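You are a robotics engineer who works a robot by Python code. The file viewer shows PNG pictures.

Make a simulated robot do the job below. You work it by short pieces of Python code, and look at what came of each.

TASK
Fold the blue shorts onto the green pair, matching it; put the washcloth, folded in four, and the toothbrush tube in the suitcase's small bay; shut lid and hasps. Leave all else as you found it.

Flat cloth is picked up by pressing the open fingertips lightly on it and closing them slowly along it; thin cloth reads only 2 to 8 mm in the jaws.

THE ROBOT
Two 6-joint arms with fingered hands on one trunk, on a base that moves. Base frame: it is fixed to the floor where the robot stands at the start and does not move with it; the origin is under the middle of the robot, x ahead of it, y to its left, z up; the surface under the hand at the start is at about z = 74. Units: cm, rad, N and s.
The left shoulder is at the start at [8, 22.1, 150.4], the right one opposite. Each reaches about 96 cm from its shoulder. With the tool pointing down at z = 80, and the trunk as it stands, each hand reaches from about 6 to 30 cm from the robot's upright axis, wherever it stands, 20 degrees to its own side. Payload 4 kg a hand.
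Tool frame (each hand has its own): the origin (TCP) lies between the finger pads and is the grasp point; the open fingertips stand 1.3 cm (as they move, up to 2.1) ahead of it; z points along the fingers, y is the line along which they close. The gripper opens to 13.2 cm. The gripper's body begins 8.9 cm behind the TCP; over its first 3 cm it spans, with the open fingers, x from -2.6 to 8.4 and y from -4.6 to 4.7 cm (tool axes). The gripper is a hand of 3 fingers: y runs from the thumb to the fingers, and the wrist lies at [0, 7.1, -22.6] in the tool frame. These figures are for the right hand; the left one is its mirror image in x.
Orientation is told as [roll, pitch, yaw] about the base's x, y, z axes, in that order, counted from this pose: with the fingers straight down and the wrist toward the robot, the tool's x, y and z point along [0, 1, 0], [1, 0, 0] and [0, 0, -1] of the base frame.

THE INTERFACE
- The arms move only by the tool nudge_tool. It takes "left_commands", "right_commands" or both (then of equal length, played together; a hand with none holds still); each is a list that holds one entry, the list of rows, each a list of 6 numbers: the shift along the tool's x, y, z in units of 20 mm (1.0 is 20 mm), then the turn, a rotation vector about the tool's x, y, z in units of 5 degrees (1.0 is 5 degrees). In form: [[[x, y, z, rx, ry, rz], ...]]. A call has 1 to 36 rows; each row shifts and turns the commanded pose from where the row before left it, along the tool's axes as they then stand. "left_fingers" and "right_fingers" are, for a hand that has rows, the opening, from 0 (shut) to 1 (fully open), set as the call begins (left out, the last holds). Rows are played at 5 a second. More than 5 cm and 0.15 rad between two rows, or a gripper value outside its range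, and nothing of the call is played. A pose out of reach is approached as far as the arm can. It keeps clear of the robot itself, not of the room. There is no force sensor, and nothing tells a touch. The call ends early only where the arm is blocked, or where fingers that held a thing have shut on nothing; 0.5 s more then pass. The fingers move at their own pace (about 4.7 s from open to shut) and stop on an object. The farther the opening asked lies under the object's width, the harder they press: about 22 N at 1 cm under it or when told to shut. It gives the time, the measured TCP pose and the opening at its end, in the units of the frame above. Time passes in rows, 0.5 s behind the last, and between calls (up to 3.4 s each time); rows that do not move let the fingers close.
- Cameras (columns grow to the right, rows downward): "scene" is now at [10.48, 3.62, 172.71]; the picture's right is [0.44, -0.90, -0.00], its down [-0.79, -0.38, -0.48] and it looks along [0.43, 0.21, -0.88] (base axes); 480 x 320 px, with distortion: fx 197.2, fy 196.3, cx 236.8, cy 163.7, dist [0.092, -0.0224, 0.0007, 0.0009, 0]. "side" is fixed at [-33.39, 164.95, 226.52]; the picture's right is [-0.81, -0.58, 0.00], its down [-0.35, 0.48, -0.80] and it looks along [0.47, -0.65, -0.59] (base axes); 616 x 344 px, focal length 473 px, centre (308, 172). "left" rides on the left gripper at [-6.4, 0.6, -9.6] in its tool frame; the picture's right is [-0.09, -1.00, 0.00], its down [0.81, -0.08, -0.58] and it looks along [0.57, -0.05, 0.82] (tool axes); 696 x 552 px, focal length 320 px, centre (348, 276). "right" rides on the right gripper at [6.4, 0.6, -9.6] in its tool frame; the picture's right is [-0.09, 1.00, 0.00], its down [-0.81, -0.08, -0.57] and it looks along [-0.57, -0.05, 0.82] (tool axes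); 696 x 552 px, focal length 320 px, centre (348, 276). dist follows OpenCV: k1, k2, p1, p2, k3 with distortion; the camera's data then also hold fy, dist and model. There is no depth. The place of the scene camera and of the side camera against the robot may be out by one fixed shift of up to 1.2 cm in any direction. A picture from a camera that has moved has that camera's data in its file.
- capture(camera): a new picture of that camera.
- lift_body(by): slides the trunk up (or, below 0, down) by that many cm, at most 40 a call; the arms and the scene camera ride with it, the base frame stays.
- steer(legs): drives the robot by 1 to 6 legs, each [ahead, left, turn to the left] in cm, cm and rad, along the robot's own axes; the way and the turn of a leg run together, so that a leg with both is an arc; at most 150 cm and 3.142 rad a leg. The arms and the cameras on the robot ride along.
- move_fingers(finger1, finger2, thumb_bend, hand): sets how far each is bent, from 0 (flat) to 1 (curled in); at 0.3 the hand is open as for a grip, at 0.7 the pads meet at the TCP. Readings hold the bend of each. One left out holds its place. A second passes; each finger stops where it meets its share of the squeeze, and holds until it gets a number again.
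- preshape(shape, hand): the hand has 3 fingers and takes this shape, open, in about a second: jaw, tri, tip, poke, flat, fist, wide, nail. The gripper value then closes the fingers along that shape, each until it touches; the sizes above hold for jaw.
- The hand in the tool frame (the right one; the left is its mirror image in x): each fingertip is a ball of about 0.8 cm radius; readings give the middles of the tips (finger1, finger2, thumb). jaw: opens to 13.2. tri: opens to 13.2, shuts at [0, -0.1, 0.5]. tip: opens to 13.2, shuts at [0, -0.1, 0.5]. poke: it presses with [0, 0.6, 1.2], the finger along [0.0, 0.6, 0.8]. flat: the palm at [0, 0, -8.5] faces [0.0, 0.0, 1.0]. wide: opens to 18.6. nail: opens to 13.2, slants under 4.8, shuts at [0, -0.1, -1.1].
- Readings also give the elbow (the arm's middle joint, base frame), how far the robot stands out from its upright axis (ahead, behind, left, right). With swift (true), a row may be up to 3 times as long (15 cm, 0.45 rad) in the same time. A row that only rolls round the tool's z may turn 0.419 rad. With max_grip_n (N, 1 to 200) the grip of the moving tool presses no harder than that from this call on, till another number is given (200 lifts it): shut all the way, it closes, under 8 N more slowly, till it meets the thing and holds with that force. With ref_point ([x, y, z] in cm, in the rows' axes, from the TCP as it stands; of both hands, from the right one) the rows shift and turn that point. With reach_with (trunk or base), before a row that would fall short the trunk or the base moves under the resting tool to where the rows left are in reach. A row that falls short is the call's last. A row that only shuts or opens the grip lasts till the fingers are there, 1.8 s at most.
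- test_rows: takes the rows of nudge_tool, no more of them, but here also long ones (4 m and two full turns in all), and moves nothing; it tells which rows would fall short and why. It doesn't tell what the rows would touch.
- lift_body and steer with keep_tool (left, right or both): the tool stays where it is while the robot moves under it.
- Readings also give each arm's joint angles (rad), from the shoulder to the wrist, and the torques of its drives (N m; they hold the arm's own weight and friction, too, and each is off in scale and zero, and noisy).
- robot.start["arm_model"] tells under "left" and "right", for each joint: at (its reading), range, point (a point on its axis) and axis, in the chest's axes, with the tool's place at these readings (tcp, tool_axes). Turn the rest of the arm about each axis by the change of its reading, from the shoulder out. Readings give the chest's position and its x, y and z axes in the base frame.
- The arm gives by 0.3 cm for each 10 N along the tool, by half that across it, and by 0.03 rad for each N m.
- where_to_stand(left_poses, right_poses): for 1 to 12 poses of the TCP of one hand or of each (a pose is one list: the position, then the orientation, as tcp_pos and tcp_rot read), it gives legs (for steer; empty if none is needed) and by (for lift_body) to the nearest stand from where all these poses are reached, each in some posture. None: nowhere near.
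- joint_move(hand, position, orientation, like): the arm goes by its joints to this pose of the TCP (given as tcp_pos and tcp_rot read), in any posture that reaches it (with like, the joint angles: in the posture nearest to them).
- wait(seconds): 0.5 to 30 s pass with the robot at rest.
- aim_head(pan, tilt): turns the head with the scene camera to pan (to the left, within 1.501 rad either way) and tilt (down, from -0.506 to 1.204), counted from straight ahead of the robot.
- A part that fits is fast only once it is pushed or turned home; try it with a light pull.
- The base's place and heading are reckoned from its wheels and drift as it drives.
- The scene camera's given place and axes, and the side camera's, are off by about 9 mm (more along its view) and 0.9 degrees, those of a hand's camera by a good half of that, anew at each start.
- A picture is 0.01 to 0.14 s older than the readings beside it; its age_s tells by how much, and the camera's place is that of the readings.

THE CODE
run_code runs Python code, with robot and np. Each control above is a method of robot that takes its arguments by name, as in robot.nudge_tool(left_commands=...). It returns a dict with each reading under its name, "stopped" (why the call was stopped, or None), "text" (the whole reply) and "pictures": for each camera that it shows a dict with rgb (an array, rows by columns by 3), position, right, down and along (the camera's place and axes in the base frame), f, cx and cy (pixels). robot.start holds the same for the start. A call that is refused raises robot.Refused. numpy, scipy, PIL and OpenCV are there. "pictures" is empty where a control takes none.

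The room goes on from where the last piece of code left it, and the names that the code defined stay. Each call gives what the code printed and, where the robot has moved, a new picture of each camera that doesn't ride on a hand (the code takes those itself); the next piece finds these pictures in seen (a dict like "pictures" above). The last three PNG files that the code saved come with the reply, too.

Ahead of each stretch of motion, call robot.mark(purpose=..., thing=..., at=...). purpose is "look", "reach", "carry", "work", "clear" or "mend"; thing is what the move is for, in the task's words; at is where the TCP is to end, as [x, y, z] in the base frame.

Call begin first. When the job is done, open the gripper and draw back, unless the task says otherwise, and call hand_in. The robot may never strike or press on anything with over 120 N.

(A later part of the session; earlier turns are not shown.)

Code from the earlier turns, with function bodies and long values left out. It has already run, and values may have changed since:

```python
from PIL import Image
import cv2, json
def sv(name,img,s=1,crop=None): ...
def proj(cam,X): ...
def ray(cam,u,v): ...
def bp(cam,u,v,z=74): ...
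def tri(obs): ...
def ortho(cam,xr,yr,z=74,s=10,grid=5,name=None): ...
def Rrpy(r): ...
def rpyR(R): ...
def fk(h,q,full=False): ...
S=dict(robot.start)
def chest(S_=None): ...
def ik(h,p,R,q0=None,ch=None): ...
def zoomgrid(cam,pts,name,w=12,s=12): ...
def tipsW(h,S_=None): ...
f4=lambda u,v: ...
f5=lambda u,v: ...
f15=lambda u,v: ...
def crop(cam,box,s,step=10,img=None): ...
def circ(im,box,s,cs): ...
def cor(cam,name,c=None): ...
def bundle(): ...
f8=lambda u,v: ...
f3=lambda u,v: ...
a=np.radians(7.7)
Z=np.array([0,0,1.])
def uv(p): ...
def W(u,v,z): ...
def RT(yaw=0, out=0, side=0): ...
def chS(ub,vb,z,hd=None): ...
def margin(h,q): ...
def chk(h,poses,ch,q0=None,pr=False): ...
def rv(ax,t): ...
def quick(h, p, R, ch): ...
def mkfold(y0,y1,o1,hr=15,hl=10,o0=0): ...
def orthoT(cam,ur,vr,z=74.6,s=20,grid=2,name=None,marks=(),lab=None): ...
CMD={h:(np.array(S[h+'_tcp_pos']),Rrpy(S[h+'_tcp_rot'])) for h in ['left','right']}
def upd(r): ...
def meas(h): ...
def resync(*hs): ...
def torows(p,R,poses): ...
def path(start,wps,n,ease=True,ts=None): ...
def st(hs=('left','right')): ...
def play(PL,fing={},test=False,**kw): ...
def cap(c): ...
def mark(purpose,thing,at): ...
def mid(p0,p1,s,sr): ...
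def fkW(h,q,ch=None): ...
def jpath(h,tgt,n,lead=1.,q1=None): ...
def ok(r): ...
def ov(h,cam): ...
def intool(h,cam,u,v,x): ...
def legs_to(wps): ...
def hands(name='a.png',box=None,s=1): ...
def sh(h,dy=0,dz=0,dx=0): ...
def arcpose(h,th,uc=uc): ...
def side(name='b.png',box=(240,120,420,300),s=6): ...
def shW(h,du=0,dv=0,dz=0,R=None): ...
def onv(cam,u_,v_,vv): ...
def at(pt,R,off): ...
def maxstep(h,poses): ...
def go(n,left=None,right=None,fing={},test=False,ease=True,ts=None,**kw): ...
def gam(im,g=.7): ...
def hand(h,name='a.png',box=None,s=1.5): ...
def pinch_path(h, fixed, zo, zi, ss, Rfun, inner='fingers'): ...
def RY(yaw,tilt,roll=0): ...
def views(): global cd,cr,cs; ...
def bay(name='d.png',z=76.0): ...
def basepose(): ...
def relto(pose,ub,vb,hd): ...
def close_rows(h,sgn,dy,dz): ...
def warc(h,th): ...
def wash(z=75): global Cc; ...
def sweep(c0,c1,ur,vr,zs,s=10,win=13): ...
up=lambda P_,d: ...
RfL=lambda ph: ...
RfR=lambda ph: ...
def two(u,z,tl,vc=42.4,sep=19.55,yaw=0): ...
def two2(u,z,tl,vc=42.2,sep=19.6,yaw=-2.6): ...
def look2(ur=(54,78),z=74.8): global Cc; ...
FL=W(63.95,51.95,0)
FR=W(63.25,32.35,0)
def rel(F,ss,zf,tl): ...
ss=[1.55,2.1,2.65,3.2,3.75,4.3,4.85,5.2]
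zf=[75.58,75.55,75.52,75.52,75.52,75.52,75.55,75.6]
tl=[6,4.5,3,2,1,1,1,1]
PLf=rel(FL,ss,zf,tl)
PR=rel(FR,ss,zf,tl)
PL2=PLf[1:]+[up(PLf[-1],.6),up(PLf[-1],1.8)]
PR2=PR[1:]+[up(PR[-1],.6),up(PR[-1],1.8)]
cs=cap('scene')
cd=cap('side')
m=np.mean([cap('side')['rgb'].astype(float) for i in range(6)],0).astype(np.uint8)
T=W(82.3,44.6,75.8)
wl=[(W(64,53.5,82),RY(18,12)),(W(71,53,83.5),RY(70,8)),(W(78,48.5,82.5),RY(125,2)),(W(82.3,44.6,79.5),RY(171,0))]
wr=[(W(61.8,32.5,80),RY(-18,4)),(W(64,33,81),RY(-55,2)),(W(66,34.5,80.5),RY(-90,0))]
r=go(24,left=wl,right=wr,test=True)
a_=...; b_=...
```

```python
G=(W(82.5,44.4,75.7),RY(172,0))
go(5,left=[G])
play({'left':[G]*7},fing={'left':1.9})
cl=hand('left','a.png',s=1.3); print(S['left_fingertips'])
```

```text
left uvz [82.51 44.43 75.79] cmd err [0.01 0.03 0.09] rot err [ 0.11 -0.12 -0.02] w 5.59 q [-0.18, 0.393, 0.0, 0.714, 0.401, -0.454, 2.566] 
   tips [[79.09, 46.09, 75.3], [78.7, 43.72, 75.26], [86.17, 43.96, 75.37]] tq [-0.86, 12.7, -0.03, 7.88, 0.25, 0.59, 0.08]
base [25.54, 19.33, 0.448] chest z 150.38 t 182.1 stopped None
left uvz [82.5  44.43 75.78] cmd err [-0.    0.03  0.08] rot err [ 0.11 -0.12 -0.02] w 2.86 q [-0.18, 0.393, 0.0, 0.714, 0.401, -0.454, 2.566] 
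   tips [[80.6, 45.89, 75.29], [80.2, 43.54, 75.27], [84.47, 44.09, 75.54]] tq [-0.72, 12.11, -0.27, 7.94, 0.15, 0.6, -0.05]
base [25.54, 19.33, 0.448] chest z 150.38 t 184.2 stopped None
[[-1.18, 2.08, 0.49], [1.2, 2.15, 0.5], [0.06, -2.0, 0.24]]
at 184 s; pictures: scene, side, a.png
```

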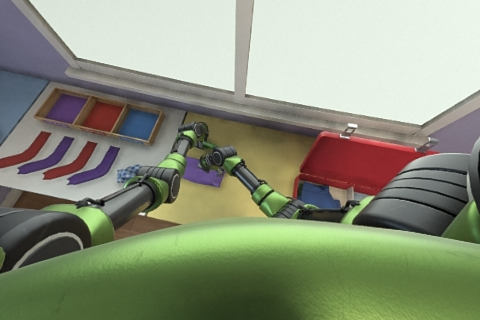

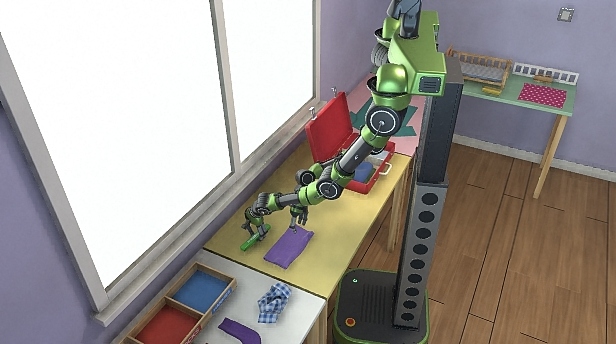

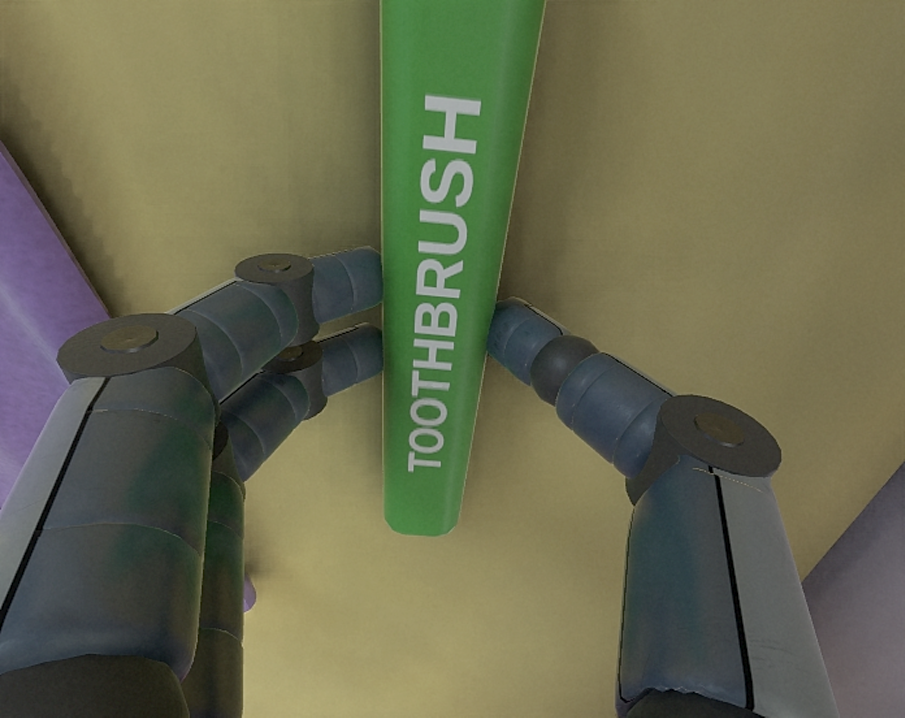

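```python
def evalstance(ub,vb,hdeg,z=150.4,pr=False):
    ch=chS(ub,vb,z,a+np.radians(hdeg)); out=[]
    sets=dict(
     drape=('right',[(W(62,-34,95),RY(0,32)),(W(69,-40,87),RY(0,24)),(W(60,-40,77),RY(0,20))],[0,0,0,1.5,0,-1.5,0]),
     tube=('left',[(W(62,-10,88),RY(90,0)),(W(61.5,-40,85),RY(90,0)),(W(61.5,-40,78),RY(90,0))],[-.3,.2,0,1.2,.5,-1.2,1.8]),
     lidR=('right',[(W(82,-28,106),RY(0,50)),(W(62,-28,103),RY(0,50)),(W(48,-28,83),RY(0,65))],[.5,.3,0,1.5,0,-1.5,0]),
     lidL=('left',[(W(82,-24,106),RY(0,50)),(W(62,-24,103),RY(0,50)),(W(48,-24,83),RY(0,65))],[0,.3,0,1.5,0,-1.5,0.4]),
     haspR=('right',[(W(45,-41,84),RY(0,45)),(W(47,-41,78.5),RY(0,50))],[.5,0,0,1.5,0,-1.2,0]),
     haspLbyR=('right',[(W(45,-15,84),RY(0,45)),(W(47,-15,78.5),RY(0,50))],[1,0,0,1.5,0,-1.2,-.5]),
     haspL=('left',[(W(45,-15,84),RY(0,45)),(W(47,-15,78.5),RY(0,50))],[-.8,-.2,0,1.5,-.5,-1.2,1.2]))
    for k,(h,ps,q0) in sets.items():
        if pr: print(k)
        w,e=chk(h,ps,ch,q0,pr); out.append('%s %.2f/%.2f'%(k,w,e))
    print((ub,vb,hdeg),'leg %.1f'%np.hypot(43-ub,-45.5-vb),' '.join(out))
for s_ in [(17,-14,-30),(18,-13,-22),(15,-16,-25),(13,-18,-25),(19,-12,-28)]: evalstance(*s_)
evalstance(17,-14,-25,pr=True)
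```

```text
(17, -14, -30) leg 40.8 drape 0.07/0.00 tube 0.52/0.00 lidR 0.20/0.00 lidL 0.12/0.00 haspR 0.69/0.00 haspLbyR 0.53/0.00 haspL 0.61/0.00
(18, -13, -22) leg 41.0 drape 0.04/0.00 tube 0.58/0.00 lidR 0.19/0.00 lidL 0.11/0.00 haspR 0.63/0.00 haspLbyR 0.58/0.00 haspL 0.63/0.00
(15, -16, -25) leg 40.7 drape 0.07/0.00 tube 0.48/0.00 lidR 0.20/0.00 lidL 0.13/0.00 haspR 0.70/0.00 haspLbyR 0.57/0.00 haspL 0.60/0.00
(13, -18, -25) leg 40.7 drape 0.09/0.00 tube 0.44/0.00 lidR 0.21/0.00 lidL 0.15/0.00 haspR 0.68/0.00 haspLbyR 0.58/0.00 haspL 0.56/0.00
(19, -12, -28) leg 41.2 drape 0.05/0.00 tube 0.59/0.00 lidR 0.20/0.00 lidL 0.11/0.00 haspR 0.68/0.00 haspLbyR 0.54/0.00 haspL 0.62/0.00
drape
right [ 62. -34.  95.] [-0.52  0.08  0.    1.73  0.01 -1.95  0.08] err 0.00 elbow [ 22.04 -36.7  113.37] wrist [ 56.04 -34.   117.88]
right [ 69. -40.  87.] [-0.38  0.38  0.    1.11 -0.02 -1.77 -0.05] err 0.00 elbow [ 32.56 -38.18 117.05] wrist [ 66.28 -40.   110.48]
right [ 60. -40.  77.] [-0.37  0.24  0.    1.01 -0.02 -1.6  -0.06] err 0.00 elbow [ 27.7  -38.03 114.91] wrist [ 58.93 -40.   100.61]
tube
left [ 62. -10.  88.] [ 0.24 -0.25  0.    1.85  0.69 -1.47  1.75] err 0.00 elbow [ 28.38   3.89 113.17] wrist [ 62.01  -2.93 110.55]
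left [ 61.5 -40.   85. ] [-0.48  0.21  0.    1.26  0.51 -0.95  2.3 ] err 0.00 elbow [ 40.86  -6.32 114.61] wrist [ 61.51 -32.93 107.55]
left [ 61.5 -40.   78. ] [-0.48  0.29  0.    0.94  0.62 -0.74  2.12] err 0.00 elbow [ 42.54  -8.49 115.61] wrist [ 61.51 -32.93 100.55]
lidR
right [ 82. -28. 106.] [-0.61  0.49  0.    1.38 -0.03 -1.7   0.16] err 0.00 elbow [ 35.99 -33.68 119.28] wrist [ 69.27 -28.   125.91]
right [ 62. -28. 103.] [-0.7  -0.04  0.    2.01 -0.05 -1.81  0.25] err 0.00 elbow [ 17.52 -36.6  112.8 ] wrist [ 49.27 -28.   122.91]
right [ 48. -28.  83.] [-0.98 -0.44  0.    1.64 -0.29 -0.84  0.7 ] err 0.00 elbow [  4.39 -43.72 114.83] wrist [ 30.55 -28.    98.94]
lidL
left [ 82. -24. 106.] [-0.21  0.22  0.    1.79 -0.11 -1.87  0.61] err 0.00 elbow [ 43.3   -4.38 114.74] wrist [ 69.27 -24.   125.91]
left [ 62. -24. 103.] [-0.61 -0.15  0.    2.13 -0.16 -1.89  0.99] err 0.00 elbow [ 32.83   4.49 112.83] wrist [ 49.27 -24.01 122.91]
left [ 48. -24.  83.] [-1.26 -0.22  0.    1.48 -0.44 -1.34  1.81] err 0.00 elbow [ 34.35   7.15 113.04] wrist [ 30.55 -24.01  98.94]
haspR
right [ 45. -41.  84.] [-0.24 -0.47  0.    1.84  0.02 -1.29 -0.2 ] err 0.00 elbow [  1.83 -34.59 115.19] wrist [ 34.05 -41.   104.95]
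right [ 47.  -41.   78.5] [-0.24 -0.4   0.    1.6   0.04 -1.03 -0.21] err 0.00 elbow [  4.33 -35.11 114.32] wrist [ 34.26 -41.    98.41]
haspLbyR
right [ 45. -15.  84.] [-1.3  -0.21  0.    1.66 -0.06 -1.39  0.88] err 0.00 elbow [ 12.39 -40.5  112.95] wrist [ 34.05 -15.   104.95]
right [ 47.  -15.   78.5] [-1.3  -0.15  0.    1.4  -0.14 -1.14  0.91] err 0.00 elbow [ 13.89 -38.72 112.76] wrist [ 34.27 -15.    98.42]
haspL
left [ 45. -15.  84.] [-1.12 -0.51  0.    1.87 -0.09 -1.36  1.58] err 0.00 elbow [ 33.63  17.64 115.82] wrist [ 34.05 -15.01 104.95]
left [ 47.  -15.   78.5] [-1.11 -0.44  0.    1.62 -0.18 -1.18  1.62] err 0.00 elbow [ 33.53  15.2  114.88] wrist [ 34.27 -15.01  98.41]
(17, -14, -25) leg 40.8 drape 0.06/0.00 tube 0.54/0.00 lidR 0.20/0.00 lidL 0.12/0.00 haspR 0.68/0.00 haspLbyR 0.56/0.00 haspL 0.65/0.00
at 184 s; pictures: none, as the robot has not moved
```

```python
ST=(17,-14,a+np.radians(-25))
CL=relto((W(63,-2.5,87.5),RY(90,0)),*ST); print(uv(CL[0]),uv(CL[1][:,1]))
wl=[(W(82,45.3,80),RY(171,0)),(W(75,54,85.5),RY(158,0)),CL]
PLf=path(CMD['left'],wl,16)
Gc=at(W(66.55,41.25,75.42),RY(-93,0),[0,0,.48])
PR=[CMD['right']]*7+path(CMD['right'],[(W(66.4,39.5,79.3),RY(-92,0)),up(Gc,1.6)],9)
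print(maxstep('left',PLf))
r=play({'left':PLf,'right':PR},test=True)
if ok(r):
    mark('carry','toothbrush tube',CL[0]); play({'left':PLf,'right':PR})
    Cc=hands(); side('b.png',(255,200,375,305),9)
    Image.fromarray(gam(orthoT(Cc['right'],(56,76),(26,58),z=74.9,s=30,grid=1,marks=uv(tipsW('right'))))).save('c.png')
```

```text
[53.72 55.5  87.5 ] [-0.68  0.73  0.  ]
(np.float64(3.829567890193357), np.float64(0.07733815714974673))
every row is in reach
left fingertips at the last pose, as now bent (base frame): [[44.9, 64.4, 87.1], [43.3, 62.6, 87.1], [47.3, 60.9, 87.3]]
right fingertips at the last pose, as now bent (base frame): [[61.7, 46.9, 77.1], [59.3, 46.7, 77.1], [60.0, 52.9, 77.2]]
left uvz [53.65 55.46 87.58] cmd err [-0.07 -0.04  0.08] rot err [-0.29  0.09  0.05] w 2.86 q [0.515, -0.237, 0.0, 1.836, 0.7, -1.644, 1.532] 
   tips [[53.1, 57.78, 87.08], [51.31, 56.21, 87.08], [54.97, 53.96, 87.34]] tq [-0.05, 3.86, -0.2, 8.62, 0.56, 0.13, 0.0]
right uvz [66.39 41.23 77.6 ] cmd err [-0.16 -0.02  0.1 ] rot err [ 0.01 -0.11 -0.01] w 4.43 q [-0.695, 0.239, 0.0, 1.004, 0.522, -0.677, 2.313] 
   tips [[67.41, 38.15, 77.1], [65.03, 38.3, 77.16], [66.57, 44.31, 77.19]] tq [0.74, 13.72, 0.61, 6.44, 0.23, 0.23, -0.13]
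base [25.54, 19.33, 0.448] chest z 150.38 t 188.7 stopped None
at 189 s; pictures: scene, side, a.png, b.png, c.png
```

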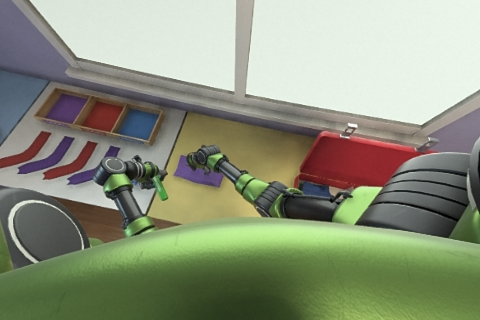

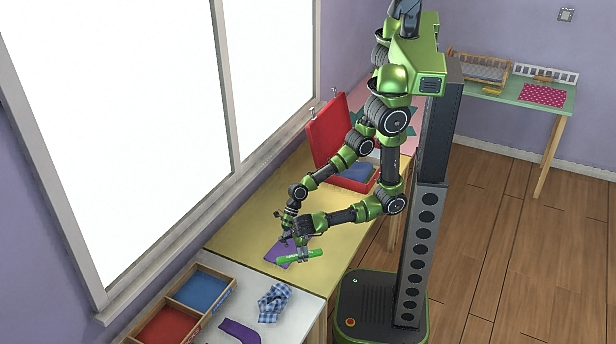

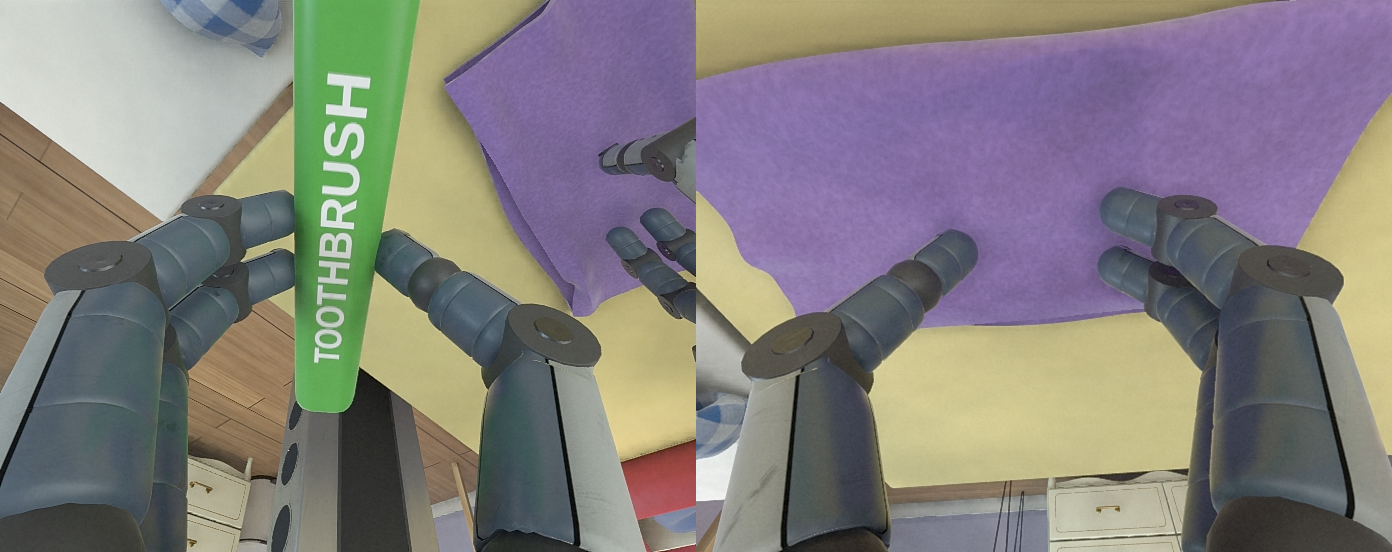

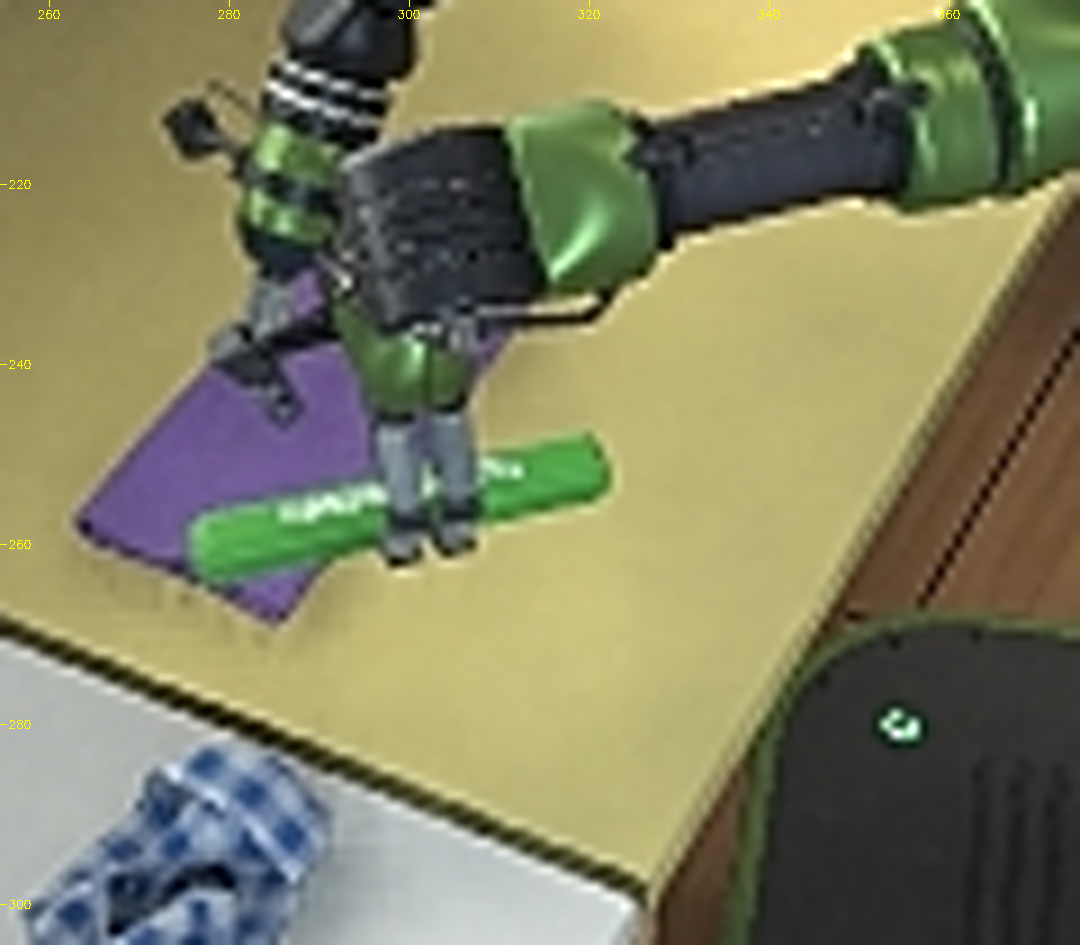

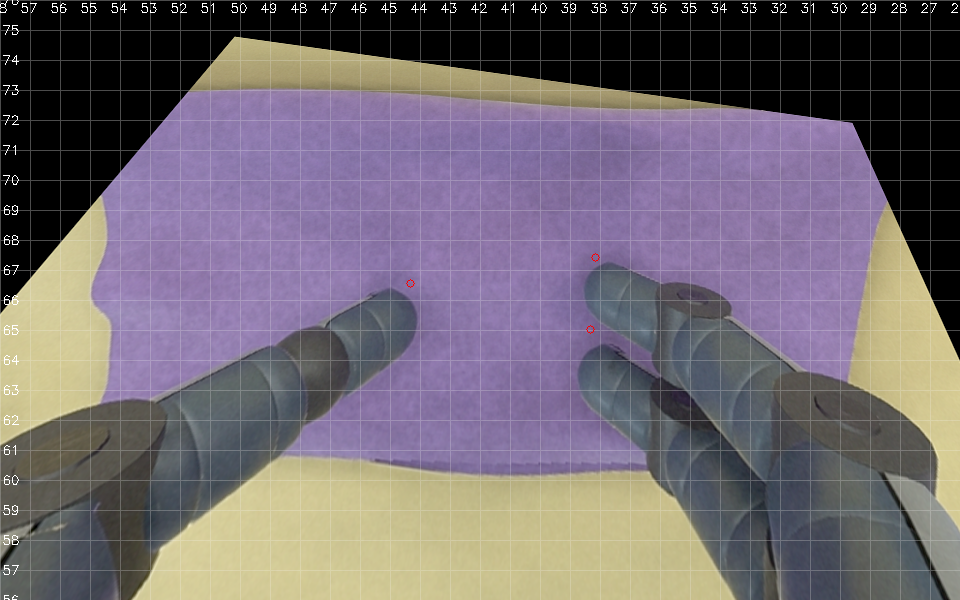

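```python
Gc=(W(66.65,41.3,75.84),RY(-93,0))
mark('reach','washcloth',Gc[0]); go(3,right=[Gc])
```

```text
right uvz [66.49 41.29 76.04] cmd err [-0.16 -0.01  0.2 ] rot err [ 0.01 -0.17 -0.01] w 4.46 q [-0.695, 0.271, 0.0, 0.908, 0.567, -0.621, 2.257] 
   tips [[67.51, 38.22, 75.54], [65.13, 38.37, 75.6], [66.67, 44.38, 75.63]] tq [0.69, 14.19, 0.77, 5.56, -0.02, 0.41, -0.24]
base [25.54, 19.33, 0.448] chest z 150.39 t 189.6 stopped None
at 190 s; pictures: scene, side
```

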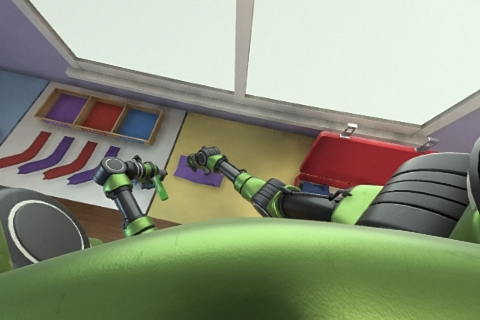

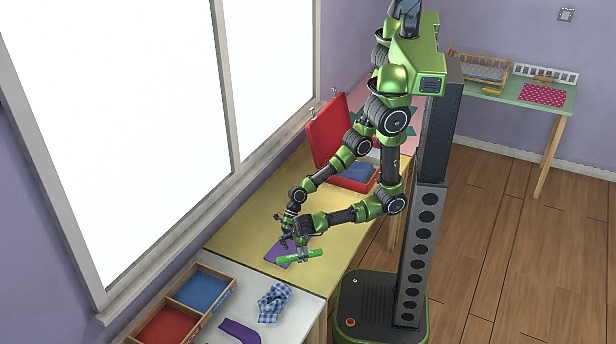

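```python
PR=[up(Gc,d) for d in (-.03,-.05,-.08,-.11,-.14,-.16,-.14,-.08)]
play({'right':PR},fing={'right':0},max_grip_n=15)
print(S['right_fingertips'])
Cc=hands(); side('b.png',(255,200,375,305),9)
```

```text
right uvz [66.53 41.36 76.04] cmd err [-0.12  0.06  0.28] rot err [ 0.13 -0.16 -0.01] w 0.38 q [-0.695, 0.272, 0.0, 0.904, 0.569, -0.618, 2.253] 
   tips [[67.71, 40.52, 75.59], [65.35, 40.58, 75.52], [66.56, 42.51, 75.7]] tq [0.46, 12.38, -0.15, 4.99, 0.04, 0.07, -0.03]
base [25.54, 19.33, 0.448] chest z 150.39 t 193.6 stopped None
[[1.22, 0.78, 0.45], [-1.14, 0.84, 0.51], [-0.03, -1.15, 0.34]]
at 194 s; pictures: scene, side, a.png, b.png
```

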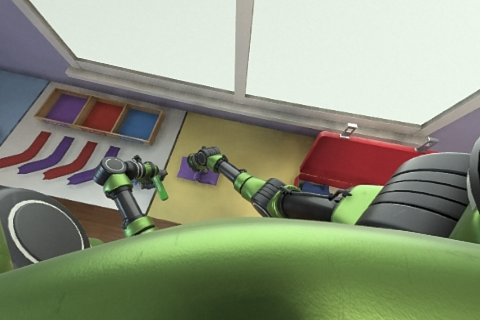

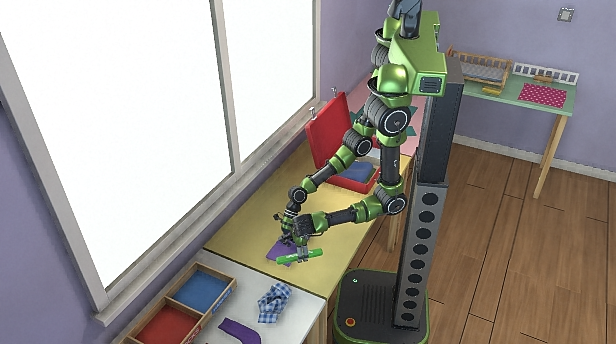

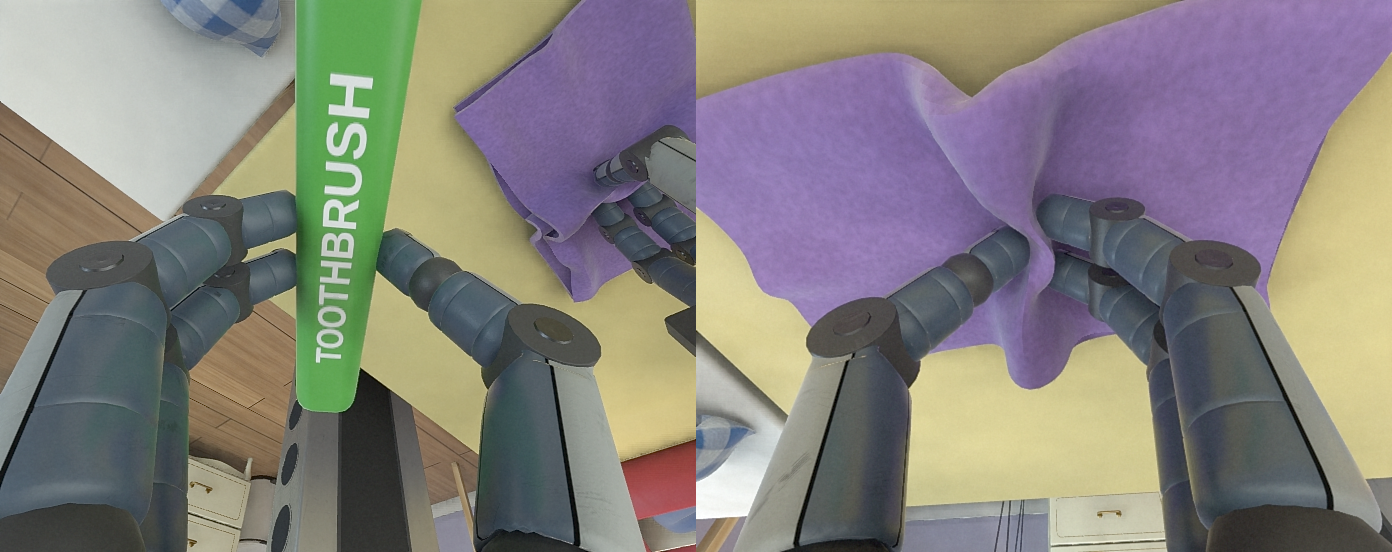

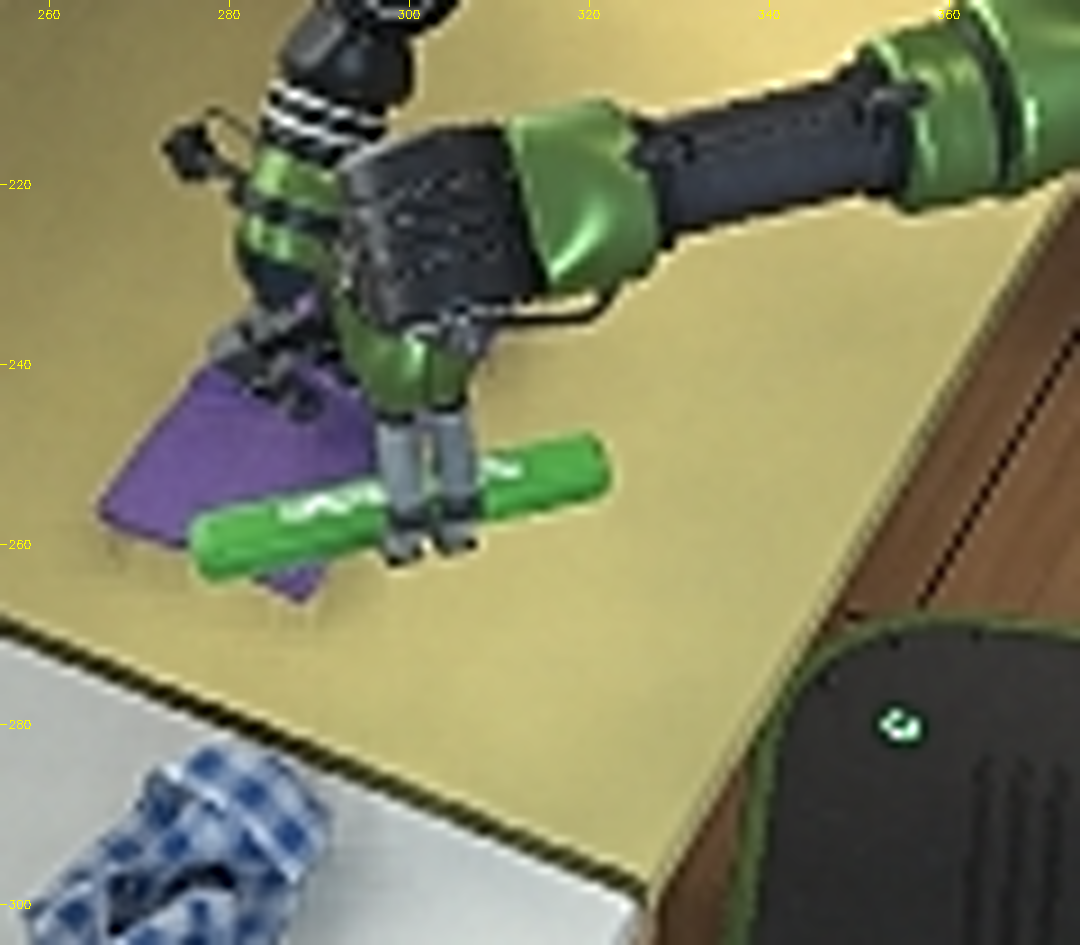

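```python
im=Cc['left']['rgb'][130:330,470:690]
Image.fromarray(gam(cv2.resize(np.ascontiguousarray(im),None,fx=5,fy=5,interpolation=cv2.INTER_CUBIC),.7)).save('a.png')
Image.fromarray(gam(orthoT(Cc['right'],(56,76),(26,58),z=74.9,s=30,grid=1,marks=uv(tipsW('right'))))).save('c.png')
for fin in [(W(58,-25,94),RY(0,32)),(W(57,-27,94),RY(-15,30))]:
    CR=relto(fin,*ST); print(uv(CR[0]),uv(CR[1][:,1]))
    chk('right',[(W(66.6,41,82),RY(-88,0)),(W(66,38,89),RY(-50,10)),(W(66,36,93),RY(-5,25)),CR],chest(),pr=True)
```

```text
[65.4  35.63 94.  ] [0.62 0.58 0.53]
right [66.6 41.  82. ] [-0.67  0.21  0.    1.18  0.52 -0.86  2.29] err 0.00 elbow [ 48.66   6.48 114.51] wrist [ 66.86  33.93 104.55]
right [66. 38. 89.] [-0.67  0.23  0.    1.39  0.5  -1.47  1.84] err 0.00 elbow [ 49.02   7.04 114.73] wrist [ 67.97  35.67 112.44]
right [66. 36. 93.] [-0.78  0.17  0.    1.58  0.25 -1.84  1.23] err 0.00 elbow [ 46.99   5.85 114.09] wrist [ 62.89  36.28 116.43]
right [65.4  35.63 94.  ] [-0.76  0.04  0.    1.75  0.05 -1.92  0.34] err 0.00 elbow [ 44.79   1.48 113.07] wrist [ 61.04  31.57 116.88]
[66.03 33.49 94.  ] [0.76 0.41 0.5 ]
right [66.6 41.  82. ] [-0.67  0.21  0.    1.18  0.52 -0.86  2.29] err 0.00 elbow [ 48.66   6.48 114.51] wrist [ 66.86  33.93 104.55]
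right [66. 38. 89.] [-0.67  0.23  0.    1.39  0.5  -1.47  1.84] err 0.00 elbow [ 49.02   7.04 114.73] wrist [ 67.97  35.67 112.44]
right [66. 36. 93.] [-0.78  0.17  0.    1.58  0.25 -1.84  1.23] err 0.00 elbow [ 46.99   5.85 114.09] wrist [ 62.89  36.28 116.43]
right [66.03 33.49 94.  ] [-0.75  0.03  0.    1.77  0.1  -1.94  0.6 ] err 0.00 elbow [ 44.76   1.27 113.04] wrist [ 61.48  31.07 117.07]
at 194 s; pictures: a.png, c.png
```

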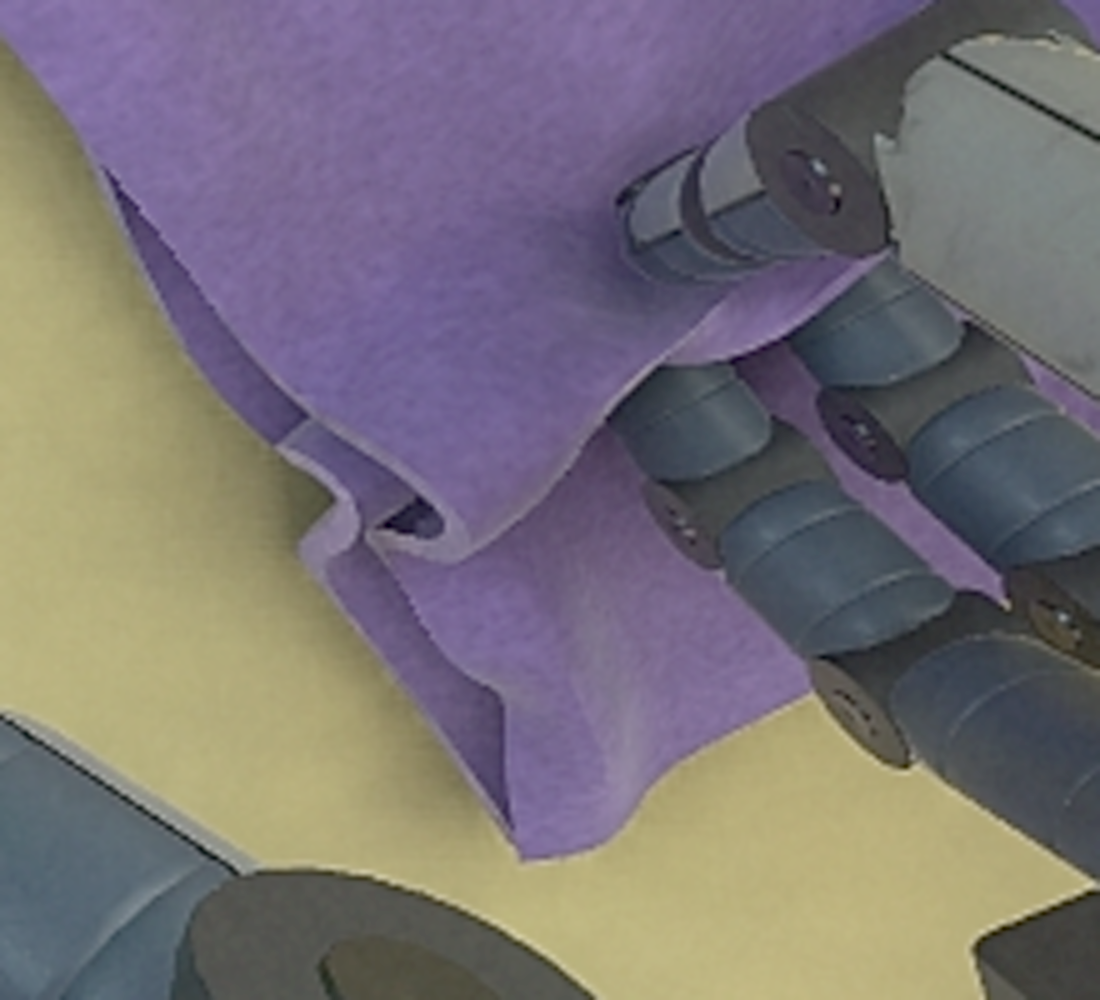

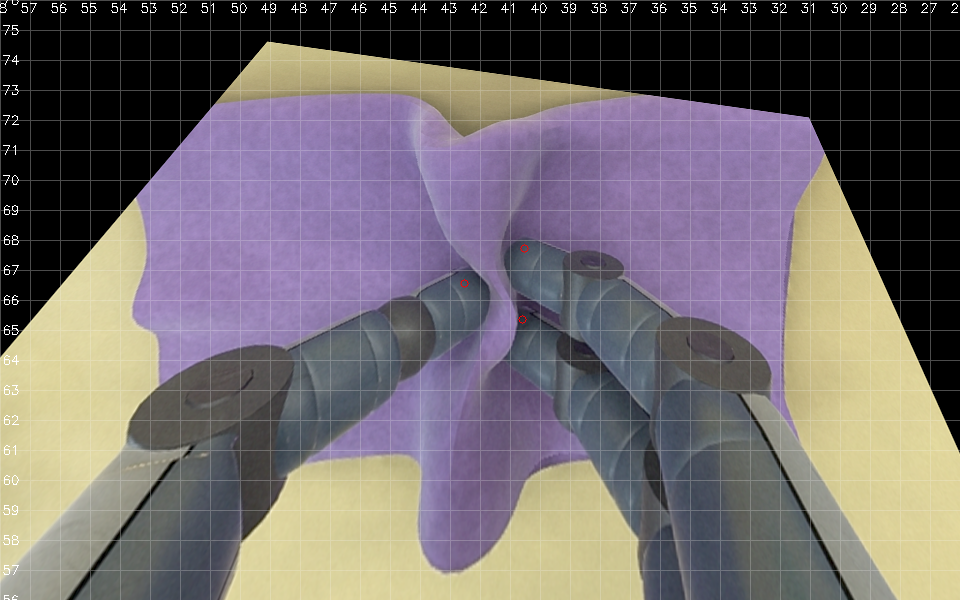

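```python
wr=[(W(66.65,41.3,80),RY(-93,0)),(W(66.5,41,88),RY(-86,0))]
r=go(11,right=wr,test=True)
if ok(r):
    mark('work','washcloth',wr[-1][0]); go(11,right=wr)
    Cc=hands(); side('b.png',(255,190,375,295),9)
```

```text
every row is in reach
right fingertips at the last pose, as now bent (base frame): [[61.6, 49.0, 87.6], [59.2, 48.5, 87.6], [60.0, 50.6, 87.7]]
right uvz [66.31 40.98 88.1 ] cmd err [-0.19 -0.02  0.1 ] rot err [ 0.11  0.02 -0.08] w 0.35 q [-0.675, 0.157, 0.0, 1.429, 0.468, -1.045, 2.365] 
   tips [[67.58, 40.28, 87.65], [65.23, 40.06, 87.59], [66.28, 42.03, 87.77]] tq [0.76, 14.23, -0.61, 7.15, 0.28, 0.31, -0.18]
base [25.54, 19.33, 0.448] chest z 150.38 t 196.2 stopped None
at 197 s; pictures: scene, side, a.png, b.png
```

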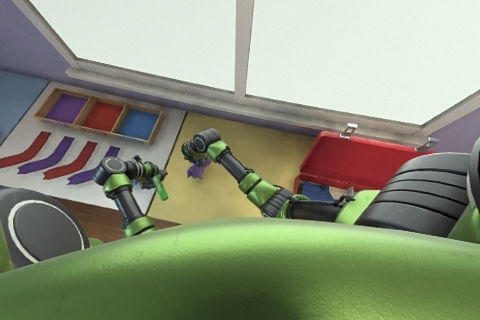

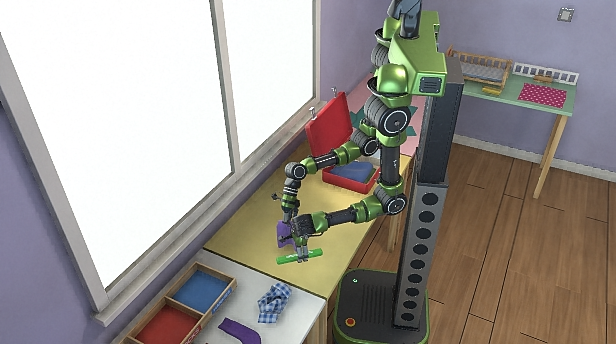

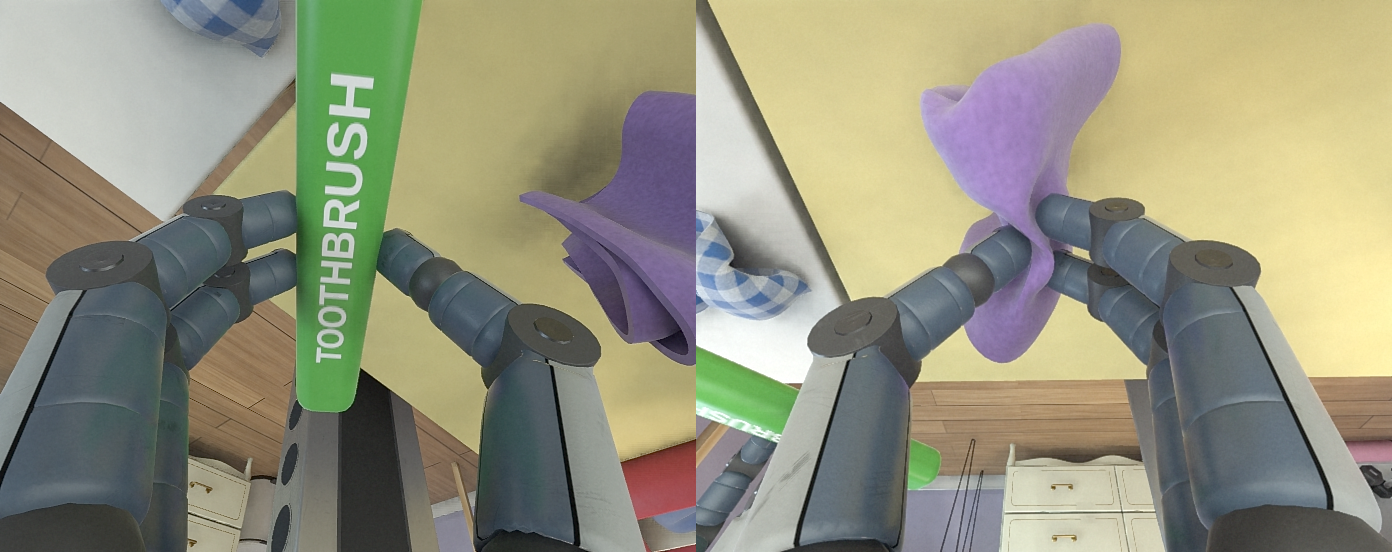

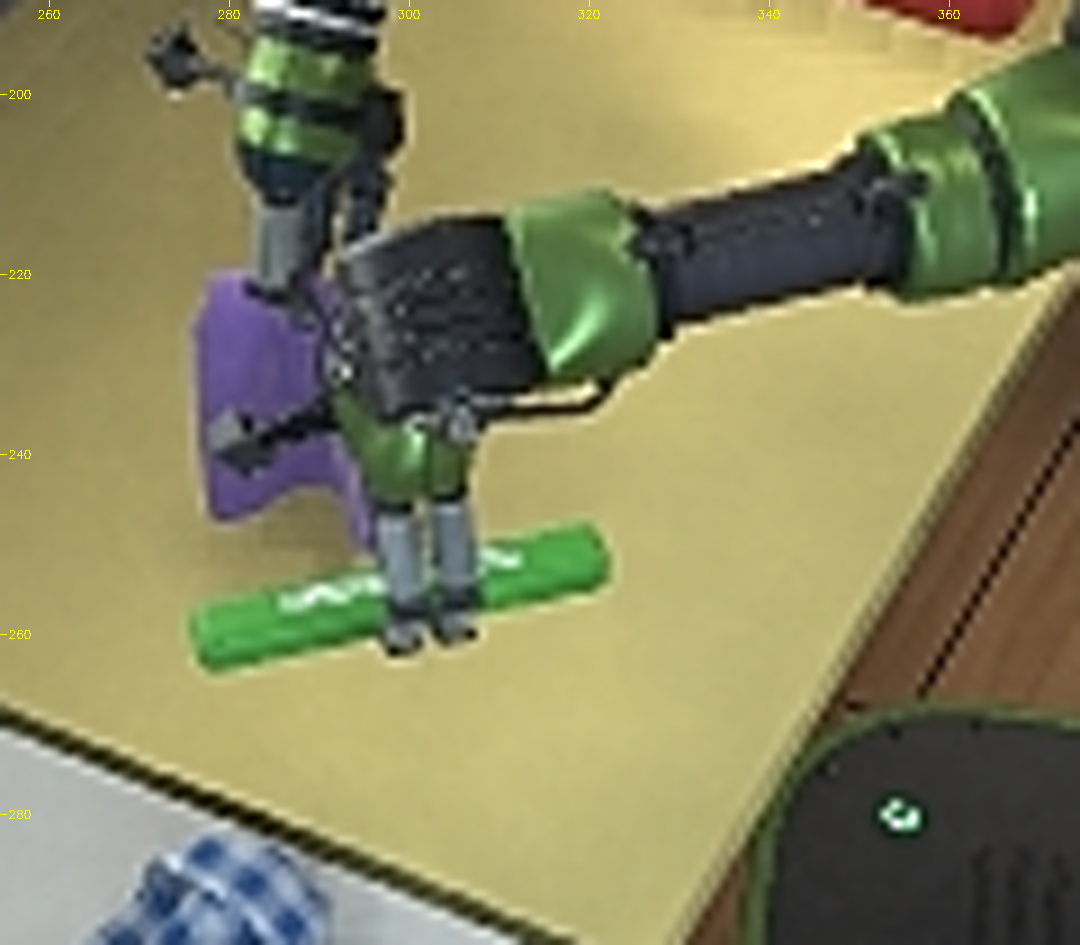

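```python
cl=cap('left'); cr=cap('right'); cd=cap('side'); cs=cap('scene')
im=cl['rgb'][70:380,500:696]
a_=cv2.resize(np.ascontiguousarray(im),None,fx=3.4,fy=3.4,interpolation=cv2.INTER_CUBIC)
Image.fromarray(gam(a_,.65)).save('a.png')
m=np.mean([cap('scene')['rgb'].astype(float) for i in range(8)],0)
b=m[145:190,175:220]
b=cv2.resize(b,None,fx=20,fy=20,interpolation=cv2.INTER_LANCZOS4)
Image.fromarray(np.clip((b-40)*1.5,0,255).astype(np.uint8)).save('b.png')
for nm,px in dict(c1=(520,197),mid=(600,190),mid2=(622,150),far=(645,92),c3=(562,241),c4=(563,260)).items():
    for z in (75,76,77,78):
        X=bp(cl,*px,z); print(nm,uv(X),'side',((proj(cd,X)-[255,190]+.5)*9).round(),'scene',((proj(cs,X)-[175,145]+.5)*20).round())
for nm,px in dict(a=(1110-696,30),b=(928-696,95),c=(1005-696,358),d=(965-696,240)).items():
    for z in (77,82,88): print(nm,uv(bp(cr,*px,z)))
```

```text
c1 [61.37 44.14 75.  ] side [374. 558.] scene [360. 688.]
c1 [61.21 44.82 76.  ] side [370. 554.] scene [325. 677.]
c1 [61.05 45.51 77.  ] side [366. 550.] scene [288. 666.]
c1 [60.89 46.19 78.  ] side [361. 546.] scene [251. 654.]
mid [65.94 40.71 75.  ] side [326. 482.] scene [541. 552.]
mid [65.58 41.55 76.  ] side [324. 481.] scene [500. 545.]
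mid [65.21 42.39 77.  ] side [321. 480.] scene [457. 539.]
mid [64.85 43.23 78.  ] side [319. 479.] scene [414. 532.]
mid2 [67.96 42.65 75.  ] side [271. 494.] scene [491. 465.]
mid2 [67.51 43.4  76.  ] side [271. 492.] scene [452. 462.]
mid2 [67.05 44.15 77.  ] side [271. 491.] scene [412. 459.]
mid2 [66.6  44.91 78.  ] side [270. 489.] scene [371. 455.]
far [70.03 45.39 75.  ] side [207. 516.] scene [413. 372.]
far [69.48 46.02 76.  ] side [209. 514.] scene [376. 372.]
far [68.93 46.65 77.  ] side [211. 511.] scene [339. 372.]
far [68.38 47.28 78.  ] side [213. 509.] scene [301. 372.]
c3 [62.29 38.32 75.  ] side [414. 475.] scene [591. 703.]
c3 [62.08 39.27 76.  ] side [409. 474.] scene [547. 691.]
c3 [61.88 40.21 77.  ] side [403. 473.] scene [503. 679.]
c3 [61.68 41.16 78.  ] side [397. 473.] scene [457. 667.]
c4 [61.66 36.43 75.  ] side [443. 454.] scene [656. 741.]
c4 [61.49 37.46 76.  ] side [437. 455.] scene [610. 728.]
c4 [61.32 38.49 77.  ] side [430. 455.] scene [563. 715.]
c4 [61.14 39.52 78.  ] side [422. 455.] scene [515. 701.]
a [72.86 37.08 77.  ]
a [72.72 37.91 82.  ]
a [72.55 38.9  88.  ]
b [70.09 47.2  77.  ]
b [70.61 45.61 82.  ]
b [71.24 43.7  88.  ]
c [47.3  44.82 77.  ]
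c [53.26 43.8  82.  ]
c [60.41 42.57 88.  ]
d [60.62 46.61 77.  ]
d [63.4  45.16 82.  ]
d [66.74 43.42 88.  ]
at 199 s; pictures: a.png, b.png
```

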